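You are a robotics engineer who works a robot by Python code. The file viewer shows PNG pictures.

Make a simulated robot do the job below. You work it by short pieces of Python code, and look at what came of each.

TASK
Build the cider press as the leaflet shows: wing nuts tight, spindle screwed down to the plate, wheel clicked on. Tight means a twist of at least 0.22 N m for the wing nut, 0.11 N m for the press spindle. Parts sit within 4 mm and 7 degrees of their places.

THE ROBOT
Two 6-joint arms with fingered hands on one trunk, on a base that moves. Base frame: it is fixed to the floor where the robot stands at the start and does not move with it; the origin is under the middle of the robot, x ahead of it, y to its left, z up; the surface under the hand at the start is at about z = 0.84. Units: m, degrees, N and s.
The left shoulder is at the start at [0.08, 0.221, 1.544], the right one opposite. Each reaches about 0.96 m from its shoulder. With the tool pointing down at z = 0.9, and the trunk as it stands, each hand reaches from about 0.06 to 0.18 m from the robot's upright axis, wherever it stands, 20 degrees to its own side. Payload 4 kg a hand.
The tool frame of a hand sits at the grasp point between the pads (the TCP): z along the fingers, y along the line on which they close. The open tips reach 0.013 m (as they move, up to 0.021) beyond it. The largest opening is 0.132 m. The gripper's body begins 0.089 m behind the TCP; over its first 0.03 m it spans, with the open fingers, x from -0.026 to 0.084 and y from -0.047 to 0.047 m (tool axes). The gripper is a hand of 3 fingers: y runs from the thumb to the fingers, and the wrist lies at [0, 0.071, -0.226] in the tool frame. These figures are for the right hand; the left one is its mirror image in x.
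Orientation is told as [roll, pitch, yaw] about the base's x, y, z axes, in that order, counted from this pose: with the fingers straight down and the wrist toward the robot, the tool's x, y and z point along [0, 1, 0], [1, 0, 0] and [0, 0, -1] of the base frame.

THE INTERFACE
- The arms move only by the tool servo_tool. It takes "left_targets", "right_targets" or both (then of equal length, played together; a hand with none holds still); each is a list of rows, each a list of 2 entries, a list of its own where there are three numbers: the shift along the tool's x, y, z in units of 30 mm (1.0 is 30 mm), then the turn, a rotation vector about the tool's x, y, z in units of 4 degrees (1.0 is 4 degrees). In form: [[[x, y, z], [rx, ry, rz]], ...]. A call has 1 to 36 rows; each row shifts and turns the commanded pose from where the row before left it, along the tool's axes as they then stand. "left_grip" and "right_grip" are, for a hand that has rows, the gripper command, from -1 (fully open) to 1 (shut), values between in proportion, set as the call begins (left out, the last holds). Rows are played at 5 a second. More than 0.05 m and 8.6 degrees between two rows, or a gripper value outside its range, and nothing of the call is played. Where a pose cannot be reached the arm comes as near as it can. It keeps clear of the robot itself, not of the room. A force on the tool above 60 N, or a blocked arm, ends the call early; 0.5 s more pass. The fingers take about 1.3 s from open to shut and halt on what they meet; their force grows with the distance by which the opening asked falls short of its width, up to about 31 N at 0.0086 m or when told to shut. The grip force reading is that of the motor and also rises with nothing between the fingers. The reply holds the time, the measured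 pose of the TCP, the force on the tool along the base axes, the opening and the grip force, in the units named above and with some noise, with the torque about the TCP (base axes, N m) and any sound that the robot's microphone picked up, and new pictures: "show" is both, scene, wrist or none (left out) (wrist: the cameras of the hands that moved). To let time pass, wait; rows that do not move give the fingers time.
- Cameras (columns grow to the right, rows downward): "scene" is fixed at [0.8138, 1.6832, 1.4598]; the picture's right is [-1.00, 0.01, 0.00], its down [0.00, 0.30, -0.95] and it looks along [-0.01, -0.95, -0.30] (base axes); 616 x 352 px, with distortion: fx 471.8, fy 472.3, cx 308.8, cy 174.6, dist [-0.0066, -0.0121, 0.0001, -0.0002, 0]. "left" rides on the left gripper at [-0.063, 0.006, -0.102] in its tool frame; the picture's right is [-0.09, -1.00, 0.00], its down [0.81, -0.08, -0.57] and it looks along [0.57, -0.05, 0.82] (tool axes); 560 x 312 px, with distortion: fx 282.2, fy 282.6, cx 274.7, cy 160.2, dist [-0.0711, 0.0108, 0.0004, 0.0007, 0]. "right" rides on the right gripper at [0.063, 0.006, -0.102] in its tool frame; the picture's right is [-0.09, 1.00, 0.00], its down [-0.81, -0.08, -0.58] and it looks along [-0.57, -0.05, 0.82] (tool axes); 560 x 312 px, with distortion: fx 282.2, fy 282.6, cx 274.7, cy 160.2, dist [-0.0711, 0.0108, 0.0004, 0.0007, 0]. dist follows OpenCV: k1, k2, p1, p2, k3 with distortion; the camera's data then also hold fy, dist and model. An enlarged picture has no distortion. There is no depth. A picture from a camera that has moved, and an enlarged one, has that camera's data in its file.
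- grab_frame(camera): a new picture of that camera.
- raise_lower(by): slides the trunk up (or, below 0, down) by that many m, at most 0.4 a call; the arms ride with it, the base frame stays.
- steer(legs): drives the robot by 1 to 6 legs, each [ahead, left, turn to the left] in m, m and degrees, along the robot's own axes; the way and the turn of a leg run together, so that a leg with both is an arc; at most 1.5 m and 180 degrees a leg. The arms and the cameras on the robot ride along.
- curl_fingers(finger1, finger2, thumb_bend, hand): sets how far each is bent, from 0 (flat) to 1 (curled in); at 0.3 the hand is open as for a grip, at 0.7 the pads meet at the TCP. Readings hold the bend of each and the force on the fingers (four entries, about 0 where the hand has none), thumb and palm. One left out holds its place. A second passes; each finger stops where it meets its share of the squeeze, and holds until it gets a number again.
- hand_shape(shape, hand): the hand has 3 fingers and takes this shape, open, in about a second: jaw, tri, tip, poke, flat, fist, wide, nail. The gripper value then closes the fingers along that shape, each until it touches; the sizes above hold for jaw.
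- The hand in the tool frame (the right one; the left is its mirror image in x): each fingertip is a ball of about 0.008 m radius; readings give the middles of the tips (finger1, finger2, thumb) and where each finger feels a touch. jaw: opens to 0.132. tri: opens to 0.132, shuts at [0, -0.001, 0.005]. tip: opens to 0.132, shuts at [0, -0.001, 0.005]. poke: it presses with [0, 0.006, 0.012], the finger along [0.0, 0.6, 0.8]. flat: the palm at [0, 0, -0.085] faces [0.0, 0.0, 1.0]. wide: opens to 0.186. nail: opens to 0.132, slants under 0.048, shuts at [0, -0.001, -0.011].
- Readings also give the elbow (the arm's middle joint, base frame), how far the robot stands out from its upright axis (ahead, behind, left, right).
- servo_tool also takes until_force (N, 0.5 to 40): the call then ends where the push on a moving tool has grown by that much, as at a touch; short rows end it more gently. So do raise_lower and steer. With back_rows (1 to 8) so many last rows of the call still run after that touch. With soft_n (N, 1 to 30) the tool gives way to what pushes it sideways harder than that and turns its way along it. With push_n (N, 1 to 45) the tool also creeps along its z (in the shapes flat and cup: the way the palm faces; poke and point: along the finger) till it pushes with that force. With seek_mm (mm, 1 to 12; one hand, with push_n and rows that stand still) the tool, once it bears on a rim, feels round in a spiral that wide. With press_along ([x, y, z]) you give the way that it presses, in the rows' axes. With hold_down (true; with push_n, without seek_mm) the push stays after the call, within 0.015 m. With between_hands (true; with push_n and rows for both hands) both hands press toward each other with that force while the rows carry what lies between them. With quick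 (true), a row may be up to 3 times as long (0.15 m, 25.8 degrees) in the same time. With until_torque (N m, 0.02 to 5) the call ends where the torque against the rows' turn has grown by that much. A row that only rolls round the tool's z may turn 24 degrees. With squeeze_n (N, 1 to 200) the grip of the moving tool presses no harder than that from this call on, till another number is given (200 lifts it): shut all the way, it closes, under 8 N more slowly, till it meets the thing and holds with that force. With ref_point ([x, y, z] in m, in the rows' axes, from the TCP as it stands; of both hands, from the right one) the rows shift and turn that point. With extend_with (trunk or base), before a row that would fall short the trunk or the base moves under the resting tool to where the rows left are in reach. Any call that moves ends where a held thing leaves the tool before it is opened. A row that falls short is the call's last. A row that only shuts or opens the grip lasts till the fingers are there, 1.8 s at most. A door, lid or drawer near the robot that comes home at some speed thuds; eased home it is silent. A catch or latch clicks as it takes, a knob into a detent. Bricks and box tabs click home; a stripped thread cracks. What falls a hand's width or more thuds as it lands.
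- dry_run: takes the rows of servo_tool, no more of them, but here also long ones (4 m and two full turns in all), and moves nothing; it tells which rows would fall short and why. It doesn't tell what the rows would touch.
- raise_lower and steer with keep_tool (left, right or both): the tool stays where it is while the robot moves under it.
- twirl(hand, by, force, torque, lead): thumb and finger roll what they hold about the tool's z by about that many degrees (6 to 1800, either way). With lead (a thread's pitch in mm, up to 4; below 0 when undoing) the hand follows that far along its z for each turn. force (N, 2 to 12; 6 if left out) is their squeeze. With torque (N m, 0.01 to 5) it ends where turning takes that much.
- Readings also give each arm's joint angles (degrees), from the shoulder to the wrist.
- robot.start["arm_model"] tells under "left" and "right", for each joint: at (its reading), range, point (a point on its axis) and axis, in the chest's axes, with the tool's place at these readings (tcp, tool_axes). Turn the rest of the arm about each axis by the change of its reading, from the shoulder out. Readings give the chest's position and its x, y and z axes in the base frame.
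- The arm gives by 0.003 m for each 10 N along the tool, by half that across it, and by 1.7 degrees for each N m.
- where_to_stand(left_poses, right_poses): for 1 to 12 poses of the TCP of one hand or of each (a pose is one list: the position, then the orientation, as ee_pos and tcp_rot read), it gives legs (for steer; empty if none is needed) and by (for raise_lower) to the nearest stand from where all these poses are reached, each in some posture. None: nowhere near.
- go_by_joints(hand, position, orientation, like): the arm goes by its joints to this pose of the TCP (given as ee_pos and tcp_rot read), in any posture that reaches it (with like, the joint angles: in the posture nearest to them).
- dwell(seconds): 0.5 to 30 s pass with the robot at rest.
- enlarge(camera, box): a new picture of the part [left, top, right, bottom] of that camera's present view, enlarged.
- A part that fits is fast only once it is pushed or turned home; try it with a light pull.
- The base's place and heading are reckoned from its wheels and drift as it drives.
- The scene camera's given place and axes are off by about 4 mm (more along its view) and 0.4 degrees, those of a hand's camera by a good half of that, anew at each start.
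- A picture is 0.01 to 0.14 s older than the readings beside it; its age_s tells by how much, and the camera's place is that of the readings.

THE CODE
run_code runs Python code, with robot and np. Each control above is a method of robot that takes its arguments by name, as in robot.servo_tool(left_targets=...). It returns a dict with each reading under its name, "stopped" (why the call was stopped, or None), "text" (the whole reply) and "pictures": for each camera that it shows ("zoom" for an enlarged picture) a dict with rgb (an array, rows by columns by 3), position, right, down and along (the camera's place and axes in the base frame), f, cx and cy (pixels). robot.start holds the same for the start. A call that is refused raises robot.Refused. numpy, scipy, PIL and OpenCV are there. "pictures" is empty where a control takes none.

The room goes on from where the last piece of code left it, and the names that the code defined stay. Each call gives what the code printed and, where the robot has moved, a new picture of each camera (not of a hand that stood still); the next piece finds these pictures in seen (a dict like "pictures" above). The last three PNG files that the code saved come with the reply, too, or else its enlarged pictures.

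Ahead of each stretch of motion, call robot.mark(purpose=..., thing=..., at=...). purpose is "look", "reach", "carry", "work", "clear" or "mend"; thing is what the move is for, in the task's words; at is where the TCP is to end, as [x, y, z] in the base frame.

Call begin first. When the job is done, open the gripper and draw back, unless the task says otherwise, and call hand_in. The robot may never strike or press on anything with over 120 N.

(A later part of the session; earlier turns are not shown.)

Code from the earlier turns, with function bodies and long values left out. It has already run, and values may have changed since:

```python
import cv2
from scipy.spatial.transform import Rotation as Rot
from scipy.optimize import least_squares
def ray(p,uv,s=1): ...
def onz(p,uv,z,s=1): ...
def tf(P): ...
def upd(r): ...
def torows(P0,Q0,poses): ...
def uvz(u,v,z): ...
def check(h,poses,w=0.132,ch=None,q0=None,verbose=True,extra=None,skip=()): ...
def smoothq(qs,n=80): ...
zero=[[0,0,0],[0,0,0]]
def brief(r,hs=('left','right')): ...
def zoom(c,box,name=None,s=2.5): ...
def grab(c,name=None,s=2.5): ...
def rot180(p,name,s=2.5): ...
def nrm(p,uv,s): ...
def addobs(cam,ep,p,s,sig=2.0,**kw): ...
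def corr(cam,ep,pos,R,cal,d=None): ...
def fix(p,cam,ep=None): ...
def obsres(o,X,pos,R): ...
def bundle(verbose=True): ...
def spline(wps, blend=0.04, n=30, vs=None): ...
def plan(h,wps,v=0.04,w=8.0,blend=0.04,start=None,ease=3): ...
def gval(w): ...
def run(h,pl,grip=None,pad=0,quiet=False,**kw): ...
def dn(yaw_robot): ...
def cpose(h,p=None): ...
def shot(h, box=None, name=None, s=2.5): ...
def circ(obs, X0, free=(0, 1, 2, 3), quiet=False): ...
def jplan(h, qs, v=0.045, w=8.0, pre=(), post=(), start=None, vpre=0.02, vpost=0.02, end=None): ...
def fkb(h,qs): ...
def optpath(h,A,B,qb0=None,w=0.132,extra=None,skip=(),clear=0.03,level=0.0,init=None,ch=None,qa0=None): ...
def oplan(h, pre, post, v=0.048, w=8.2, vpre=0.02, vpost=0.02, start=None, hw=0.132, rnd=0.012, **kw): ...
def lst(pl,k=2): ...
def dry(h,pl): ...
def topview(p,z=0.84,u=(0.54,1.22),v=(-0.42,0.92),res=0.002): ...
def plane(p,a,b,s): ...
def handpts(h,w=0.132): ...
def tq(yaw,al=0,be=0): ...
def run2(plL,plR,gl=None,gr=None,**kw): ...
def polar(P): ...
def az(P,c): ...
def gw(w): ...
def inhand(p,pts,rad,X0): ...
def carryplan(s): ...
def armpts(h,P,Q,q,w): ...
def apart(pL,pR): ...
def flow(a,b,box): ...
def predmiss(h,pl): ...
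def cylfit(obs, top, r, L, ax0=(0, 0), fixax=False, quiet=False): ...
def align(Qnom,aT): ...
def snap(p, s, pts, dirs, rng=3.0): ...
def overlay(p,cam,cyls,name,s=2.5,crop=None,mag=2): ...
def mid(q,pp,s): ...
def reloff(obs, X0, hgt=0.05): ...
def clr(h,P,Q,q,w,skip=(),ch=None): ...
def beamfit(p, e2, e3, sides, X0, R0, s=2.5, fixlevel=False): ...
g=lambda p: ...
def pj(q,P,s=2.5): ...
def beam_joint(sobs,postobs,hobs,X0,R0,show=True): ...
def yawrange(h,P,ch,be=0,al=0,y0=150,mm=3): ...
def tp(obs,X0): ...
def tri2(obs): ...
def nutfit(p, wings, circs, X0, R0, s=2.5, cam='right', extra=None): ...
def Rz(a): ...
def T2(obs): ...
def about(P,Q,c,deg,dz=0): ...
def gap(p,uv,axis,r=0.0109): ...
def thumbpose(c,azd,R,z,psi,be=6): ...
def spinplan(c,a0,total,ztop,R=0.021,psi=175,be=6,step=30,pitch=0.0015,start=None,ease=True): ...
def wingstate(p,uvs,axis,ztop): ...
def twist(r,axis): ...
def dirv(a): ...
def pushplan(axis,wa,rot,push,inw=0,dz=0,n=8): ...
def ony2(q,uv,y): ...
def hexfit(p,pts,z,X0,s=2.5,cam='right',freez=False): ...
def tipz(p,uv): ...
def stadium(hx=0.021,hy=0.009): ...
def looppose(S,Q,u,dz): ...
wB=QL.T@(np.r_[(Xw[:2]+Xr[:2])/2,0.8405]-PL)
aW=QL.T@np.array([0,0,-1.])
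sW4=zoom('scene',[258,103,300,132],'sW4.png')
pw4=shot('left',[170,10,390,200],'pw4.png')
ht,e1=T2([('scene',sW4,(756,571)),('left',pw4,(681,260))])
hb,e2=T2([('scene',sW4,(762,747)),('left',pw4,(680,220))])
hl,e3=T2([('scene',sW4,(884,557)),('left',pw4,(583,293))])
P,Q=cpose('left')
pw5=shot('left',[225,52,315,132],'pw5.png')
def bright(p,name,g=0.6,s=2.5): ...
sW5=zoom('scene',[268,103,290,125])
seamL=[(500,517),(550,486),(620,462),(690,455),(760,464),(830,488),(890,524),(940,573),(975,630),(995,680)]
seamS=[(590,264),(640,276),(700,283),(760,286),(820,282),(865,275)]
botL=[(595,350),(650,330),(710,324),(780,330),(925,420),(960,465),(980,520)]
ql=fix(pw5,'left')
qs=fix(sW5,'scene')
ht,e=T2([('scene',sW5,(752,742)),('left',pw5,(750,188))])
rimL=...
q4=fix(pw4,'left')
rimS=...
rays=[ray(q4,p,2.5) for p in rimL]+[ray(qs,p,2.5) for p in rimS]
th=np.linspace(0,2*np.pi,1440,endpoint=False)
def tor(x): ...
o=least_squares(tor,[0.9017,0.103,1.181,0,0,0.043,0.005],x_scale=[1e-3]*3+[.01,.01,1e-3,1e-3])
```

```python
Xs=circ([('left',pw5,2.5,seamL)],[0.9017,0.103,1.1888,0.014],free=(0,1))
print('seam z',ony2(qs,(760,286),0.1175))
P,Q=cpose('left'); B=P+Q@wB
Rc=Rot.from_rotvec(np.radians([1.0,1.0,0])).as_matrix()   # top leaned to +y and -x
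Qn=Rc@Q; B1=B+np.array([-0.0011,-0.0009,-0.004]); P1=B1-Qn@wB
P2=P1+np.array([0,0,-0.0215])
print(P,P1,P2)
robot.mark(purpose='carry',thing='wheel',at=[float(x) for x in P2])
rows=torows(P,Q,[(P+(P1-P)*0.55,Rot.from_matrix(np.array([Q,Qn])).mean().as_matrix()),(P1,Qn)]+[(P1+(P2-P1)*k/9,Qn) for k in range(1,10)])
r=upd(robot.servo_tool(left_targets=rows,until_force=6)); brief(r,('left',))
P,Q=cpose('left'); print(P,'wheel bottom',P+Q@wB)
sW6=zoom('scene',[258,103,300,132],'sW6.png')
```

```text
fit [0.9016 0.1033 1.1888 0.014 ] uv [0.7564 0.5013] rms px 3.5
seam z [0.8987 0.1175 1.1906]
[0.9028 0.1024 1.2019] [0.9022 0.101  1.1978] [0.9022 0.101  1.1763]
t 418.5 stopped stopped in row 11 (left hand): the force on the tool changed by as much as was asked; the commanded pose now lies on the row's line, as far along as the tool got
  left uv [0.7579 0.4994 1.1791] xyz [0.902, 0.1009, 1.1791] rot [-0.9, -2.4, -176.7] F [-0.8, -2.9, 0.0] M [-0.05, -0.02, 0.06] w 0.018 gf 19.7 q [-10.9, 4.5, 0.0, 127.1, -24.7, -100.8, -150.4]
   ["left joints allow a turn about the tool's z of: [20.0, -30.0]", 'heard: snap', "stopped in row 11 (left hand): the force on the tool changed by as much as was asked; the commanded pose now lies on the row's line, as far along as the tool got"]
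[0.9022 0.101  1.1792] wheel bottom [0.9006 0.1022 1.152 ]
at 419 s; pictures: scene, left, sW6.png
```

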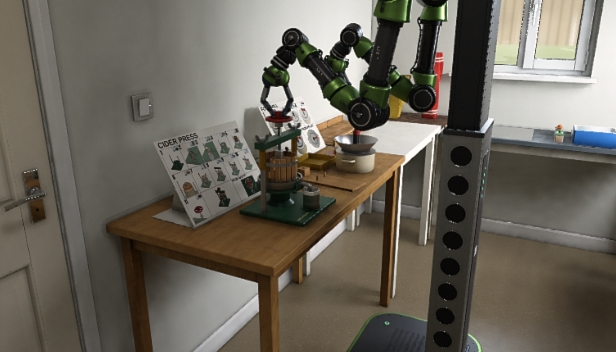

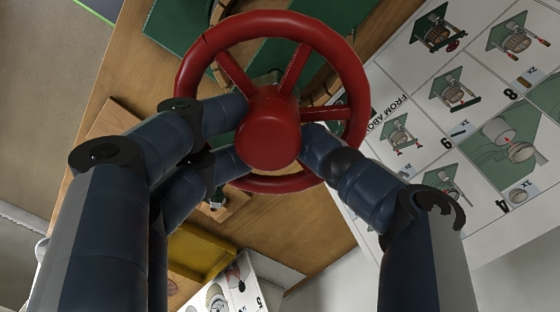

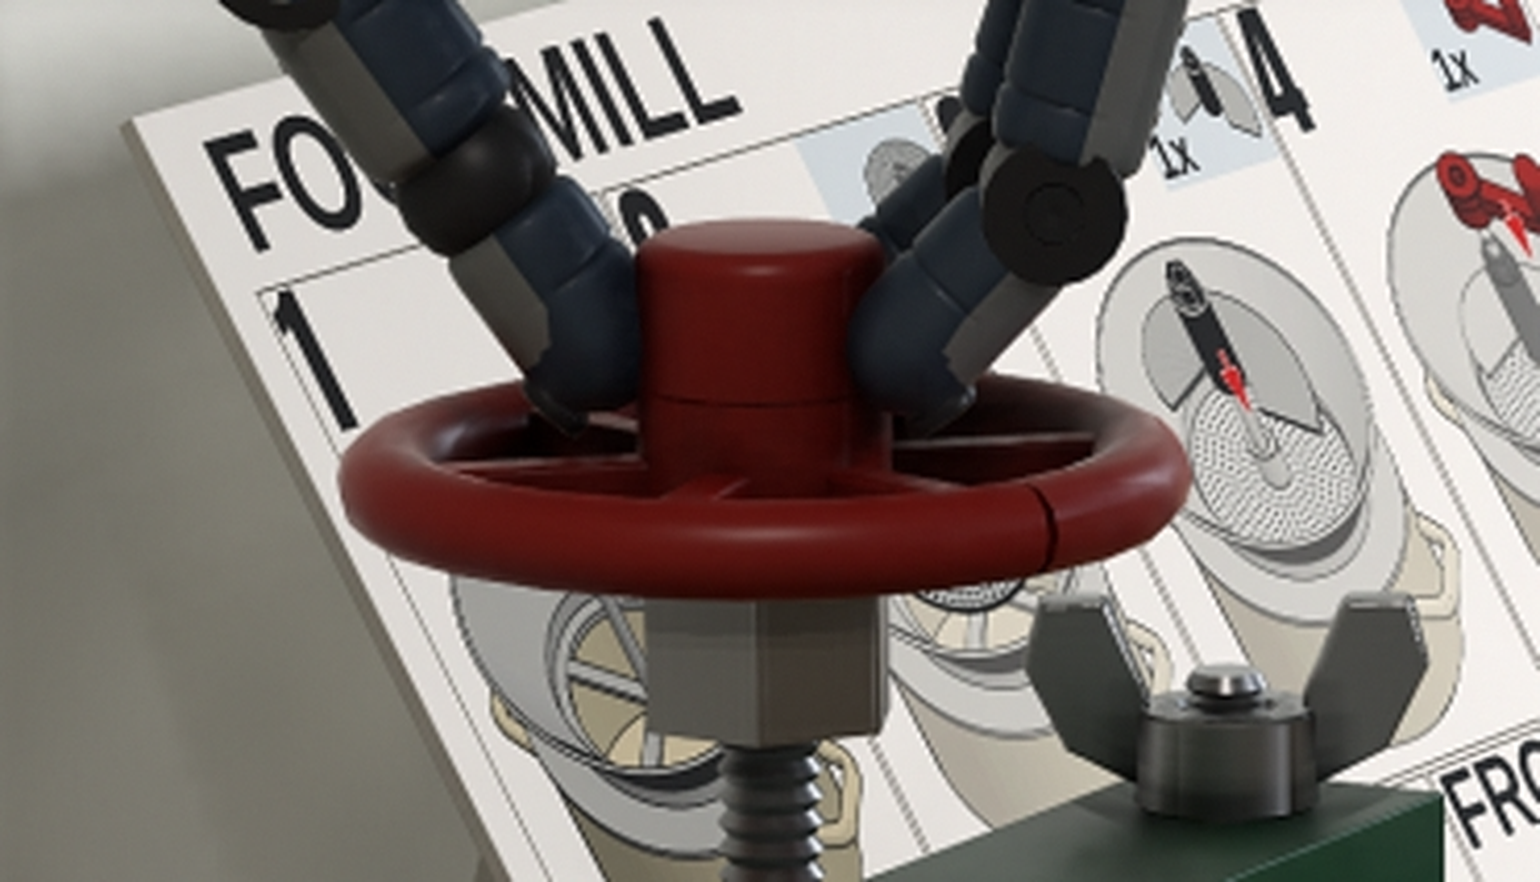

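```python
P,Q=cpose('left')
robot.mark(purpose='work',thing='wheel',at=[float(P[0]),float(P[1]),float(P[2]+0.001)])
rows=torows(P,Q,[(P+np.array([0,0,0.0005*k]),Q) for k in range(1,8)])
r=upd(robot.servo_tool(left_targets=rows,until_force=3.5)); brief(r,('left',))
P2,Q2=cpose('left'); print((P2-P)*1000)
sW7=zoom('scene',[258,103,300,132],'sW7.png')
def shiftpx(a,b,box):
    x0,y0,x1,y1=[int(v/2.5) for v in box]
    A=cv2.cvtColor(a['rgb'],cv2.COLOR_RGB2GRAY).astype(np.float32)[y0:y1,x0:x1]; Bq=cv2.cvtColor(b['rgb'],cv2.COLOR_RGB2GRAY).astype(np.float32)[y0:y1,x0:x1]
    w=np.eye(2,3,dtype=np.float32); cv2.findTransformECC(A,Bq,w,cv2.MOTION_TRANSLATION); return w[:,2]*2.5/9
print('hub top shift mm',shiftpx(sW6,sW7,(660,200,860,300)),'rim',shiftpx(sW6,sW7,(950,470,1100,560)))
```

```text
t 420.2 stopped stopped in row 6 (left hand): the force on the tool changed by as much as was asked; the commanded pose now lies on the row's line, as far along as the tool got
  left uv [0.7578 0.4994 1.1793] xyz [0.9019, 0.1009, 1.1793] rot [-0.6, -2.3, -176.7] F [-0.7, -1.1, -2.8] M [-0.04, 0.0, -0.01] w 0.0174 gf 19.6 q [-11.0, 4.5, 0.0, 127.1, -24.7, -100.7, -150.4]
   ["left joints allow a turn about the tool's z of: [20.0, -30.0]", "stopped in row 6 (left hand): the force on the tool changed by as much as was asked; the commanded pose now lies on the row's line, as far along as the tool got"]
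[-0.0834  0.0248  0.2183]
hub top shift mm [-0.0152 -0.0032] rim [0.0271 0.0146]
at 420 s; pictures: scene, sW7.png
```

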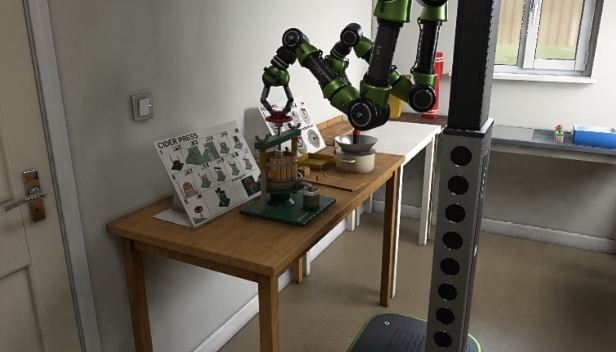

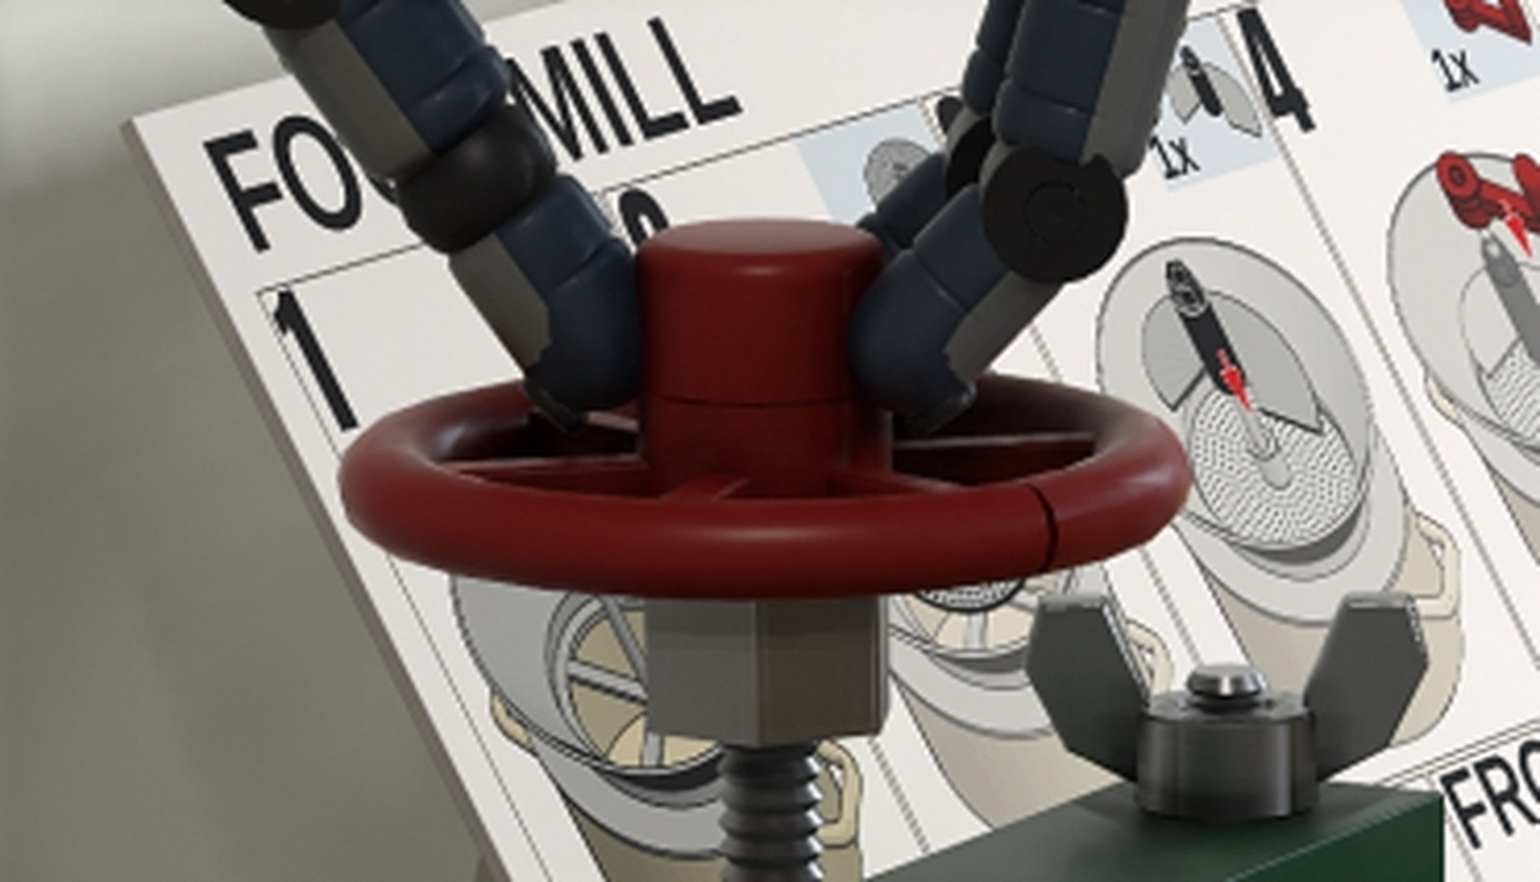

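```python
P,Q=cpose('left')
E=uvz(0.67,0.66,1.26)
wps=[(P+np.array([0,0,0.055]),Q),(E,dn(-150))]
pl=plan('left',wps,v=[0.022,0.045],blend=0.03,start=(P,Q)); lst(pl,1); print(dry('left',pl))
```

```text
    [0.758 0.5   1.186] [  -1.   -2. -150.]
    [0.758 0.5   1.199] [  -1.   -2. -150.]
    [0.757 0.502 1.22 ] [  -1.   -2. -150.]
    [0.745 0.523 1.238] [  -1.   -2. -150.]
    [0.726 0.557 1.244] [  -0.   -1. -150.]
    [0.708 0.592 1.249] [  -0.   -1. -150.]
    [0.689 0.626 1.255] [  -0.   -0. -150.]
    [0.676 0.649 1.258] [  -0.   -0. -150.]
    [0.67 0.66 1.26] [   0.    0. -150.]
    [0.67 0.66 1.26] [   0.    0. -150.]
dry: ['left hand would fall short: row 8, 9 (row 8: joint 3, 6 at its end (1 is at the shoulder); short by 0.007 m and 0.0 degrees; no clear posture reaches the last pose from here; it does with the base -0.071 m ahead and 0.071 to the left; it does with the tool turned by [15.0, 1.0, 0.0] degrees about the base axes; with extend_with the robot looks for a place from which the rows are in reach)']
False
at 420 s; pictures: scene
```

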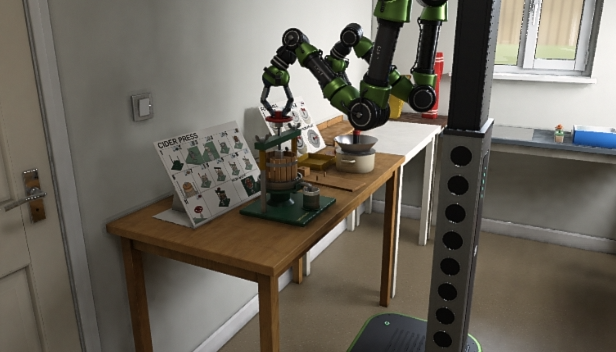

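```python
P,Q=cpose('left')
for E,q in [(uvz(0.69,0.66,1.24),dn(-150)),(uvz(0.70,0.66,1.25),dn(-150)),(uvz(0.72,0.66,1.25),dn(-150)),(uvz(0.69,0.66,1.235),dn(-145))]:
    pl=plan('left',[(P+np.array([0,0,0.055]),Q),(E,q)],v=[0.022,0.045],blend=0.03,start=(P,Q)); print(tf(E),len(pl[1])); dry('left',pl)
```

```text
[0.69 0.66 1.24] 8
dry: ['left hand would fall short: row 8 (row 8: joint 6 at its end (1 is at the shoulder); short by 0.007 m and 0.0 degrees; no clear posture reaches the last pose from here; it does with the base 0.0 m ahead and 0.1 to the left; it does with the tool turned by [-15.0, -1.0, 0.0] degrees about the base axes; with extend_with the robot looks for a place from which the rows are in reach)']
[0.7  0.66 1.25] 8
dry: ['left hand would fall short: row 8 (row 8: joint 6 at its end (1 is at the shoulder); short by 0.006 m and 0.0 degrees; no clear posture reaches the last pose from here; it does with the base 0.0 m ahead and 0.1 to the left; it does with the tool turned by [-15.0, -1.0, 0.0] degrees about the base axes; with extend_with the robot looks for a place from which the rows are in reach)']
[0.72 0.66 1.25] 8
dry: ['every row is in reach']
[0.69  0.66  1.235] 8
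dry: ['every row is in reach']
at 420 s; pictures: scene
```

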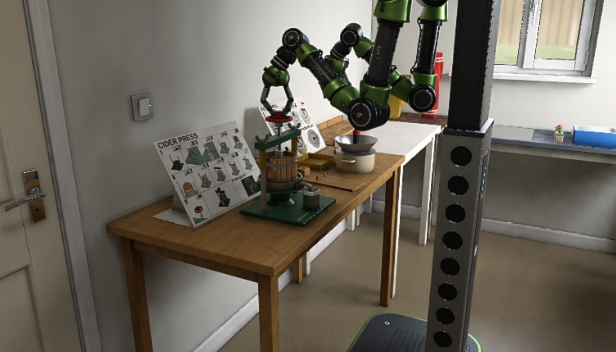

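```python
P,Q=cpose('left')
E=uvz(0.70,0.67,1.25); pl=plan('left',[(P+np.array([0,0,0.055]),Q),(E,dn(-140))],v=[0.022,0.045],blend=0.03,start=(P,Q))
if not dry('left',pl):
    E=uvz(0.72,0.66,1.25); pl=plan('left',[(P+np.array([0,0,0.055]),Q),(E,dn(-150))],v=[0.022,0.045],blend=0.03,start=(P,Q))
robot.mark(purpose='clear',thing='wheel',at=[float(x) for x in E])
r=upd(robot.servo_tool(left_targets=[zero]*3,left_grip=gw(0.055))); brief(r,('left',))
if r['left_width']>0.034 and not r['stopped']:
    r=run('left',pl)
    sF=zoom('scene',[225,100,350,232],'sF.png')
```

```text
dry: ['every row is in reach']
t 422.0 stopped None
  left uv [0.7568 0.5003 1.1804] xyz [0.9015, 0.1022, 1.1804] rot [-0.7, -2.4, -176.7] F [0.0, -0.4, 0.9] M [0.0, -0.02, 0.03] w 0.0555 gf 0.1 q [-10.9, 4.6, 0.0, 127.1, -24.7, -100.8, -150.5]
   ["left joints allow a turn about the tool's z of: [20.0, -30.0]"]
t 424.4 stopped None
  left uv [0.7003 0.6706 1.2515] xyz [0.9284, 0.2796, 1.2515] rot [-0.2, -0.1, -167.0] F [-0.7, -0.4, 0.0] M [-0.03, -0.06, -0.02] w 0.0546 gf 0.0 q [18.0, 6.2, 0.0, 140.7, -14.8, -108.6, -167.6]
   ["left joints allow a turn about the tool's z of: [0.0, -20.0]"]
   cam-pose [0.9278 0.2788 1.2516] miss mm [-0.1 -0.3  1.6] deg [ 0.19  0.14 -0.08]
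at 424 s; pictures: scene, left, sF.png
```

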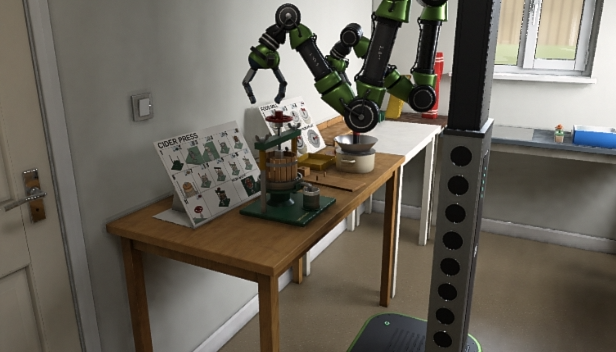

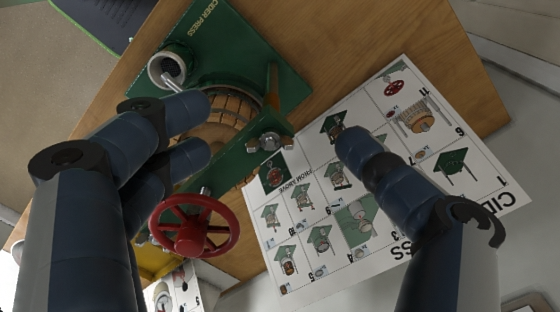

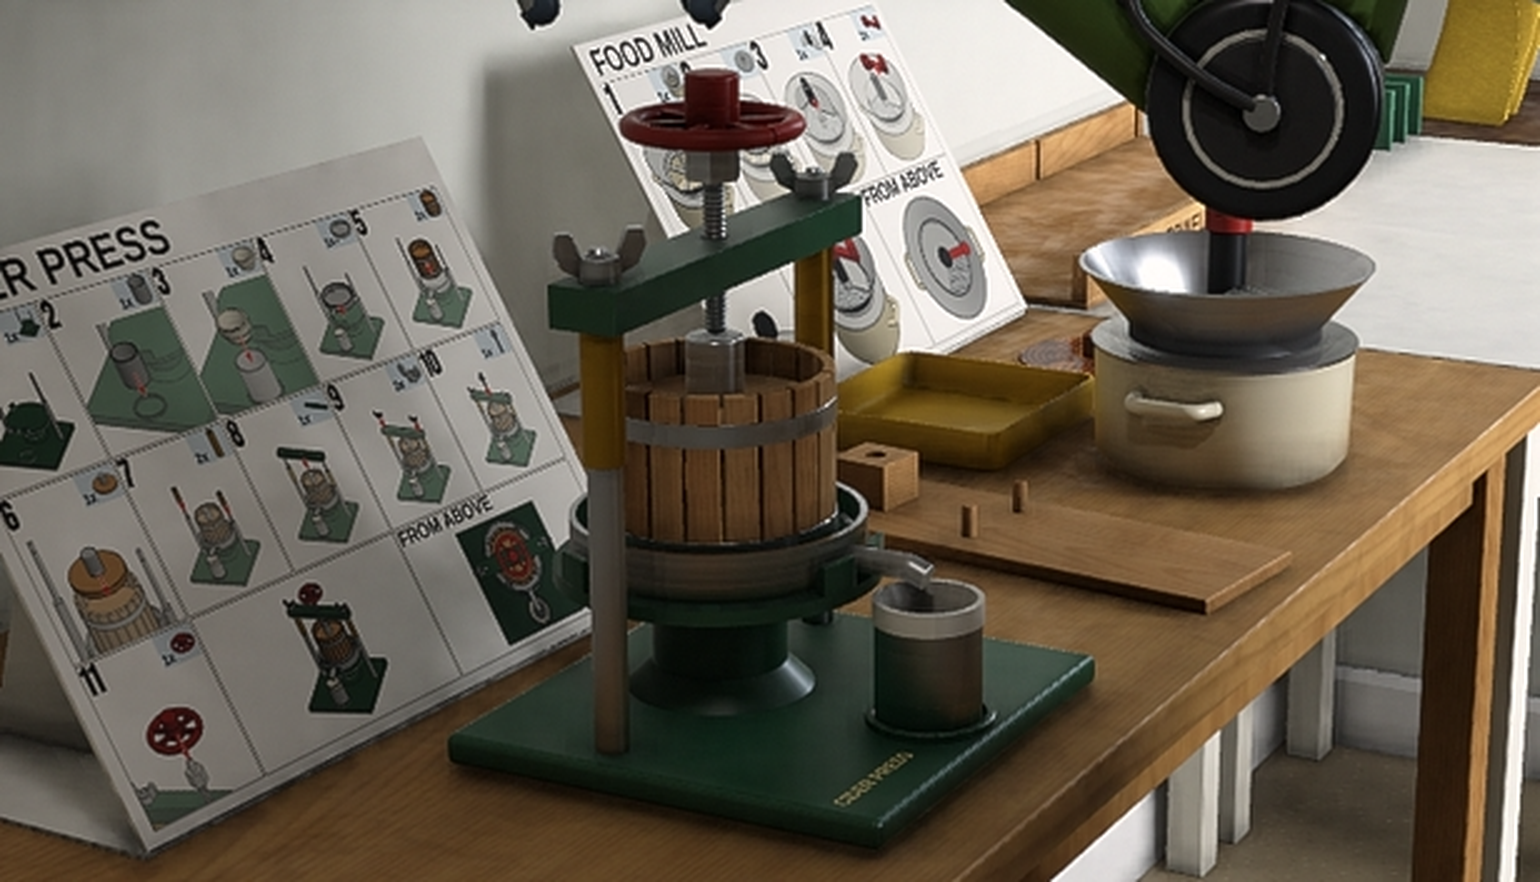

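```python
f1=zoom('scene',[245,105,315,170],'f1.png')
f2=shot('left',[120,20,420,290],'f2.png')
f3=zoom('scene',[195,160,270,215],'f3.png')
```

```text
at 424 s; pictures: f1.png, f2.png, f3.png
```

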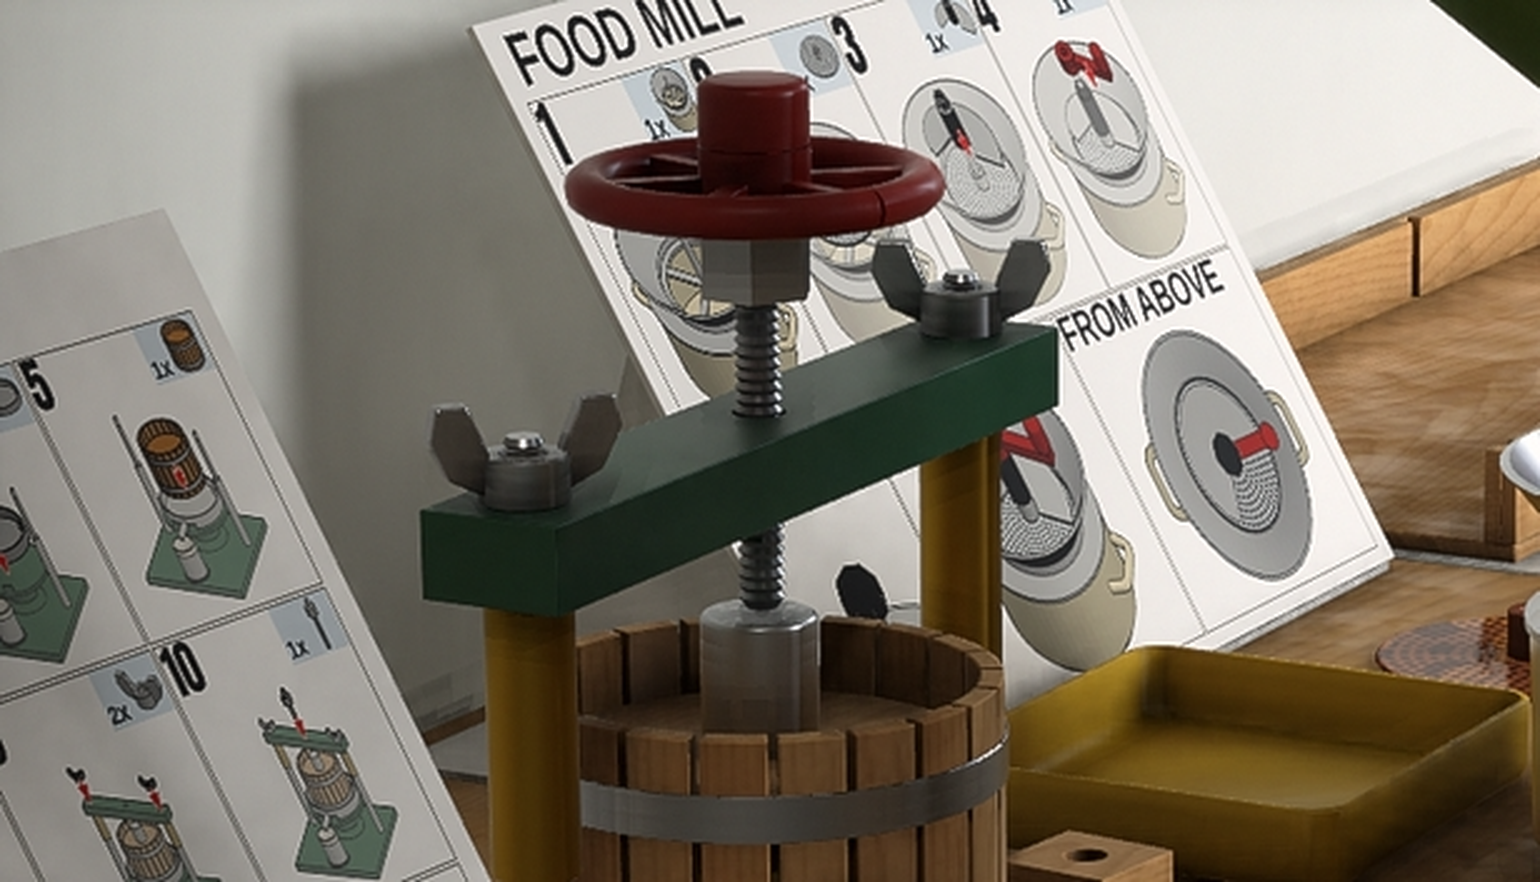

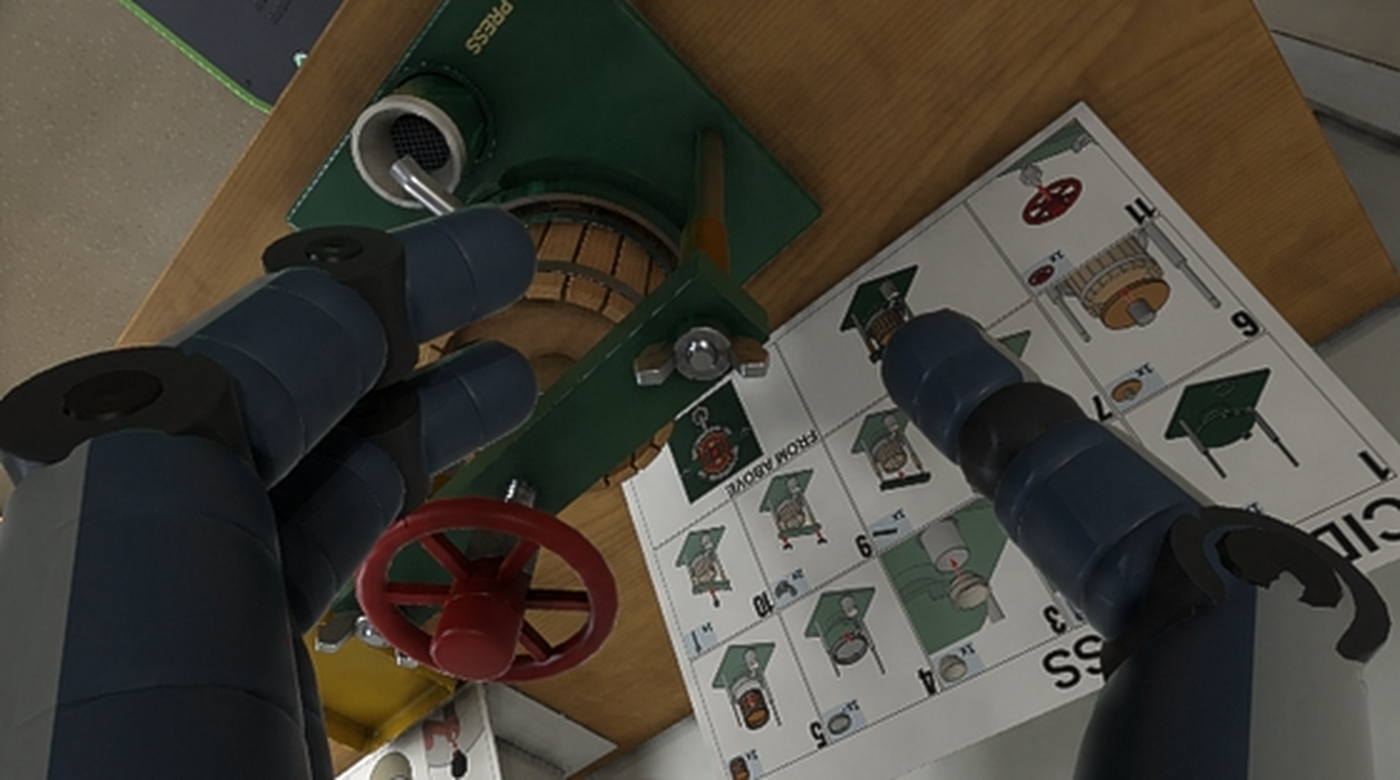

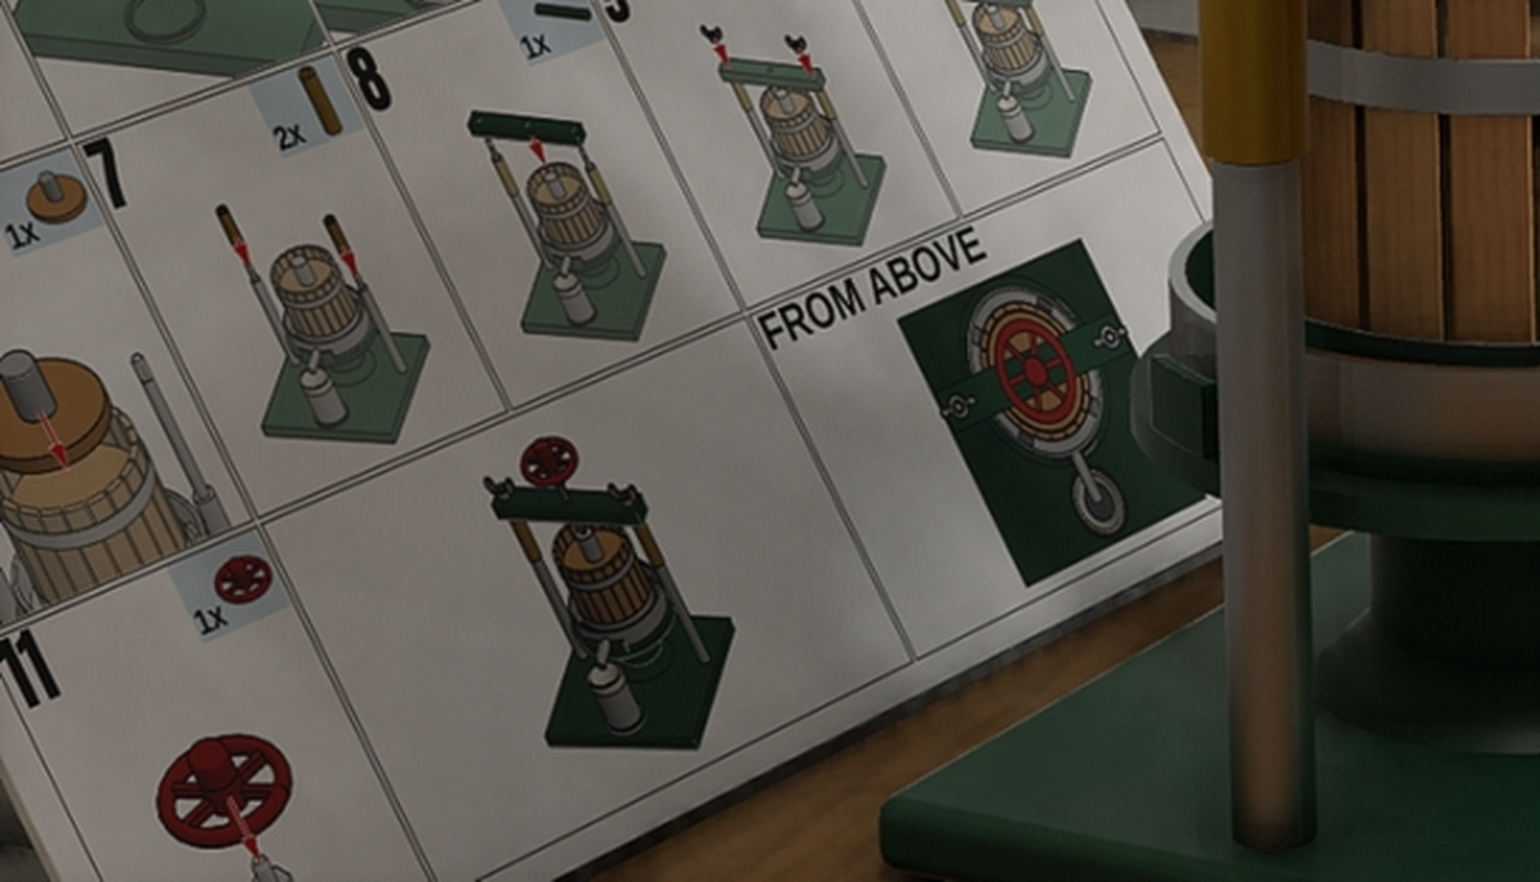

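Request:
hand_in()

```text
Handed in.
```

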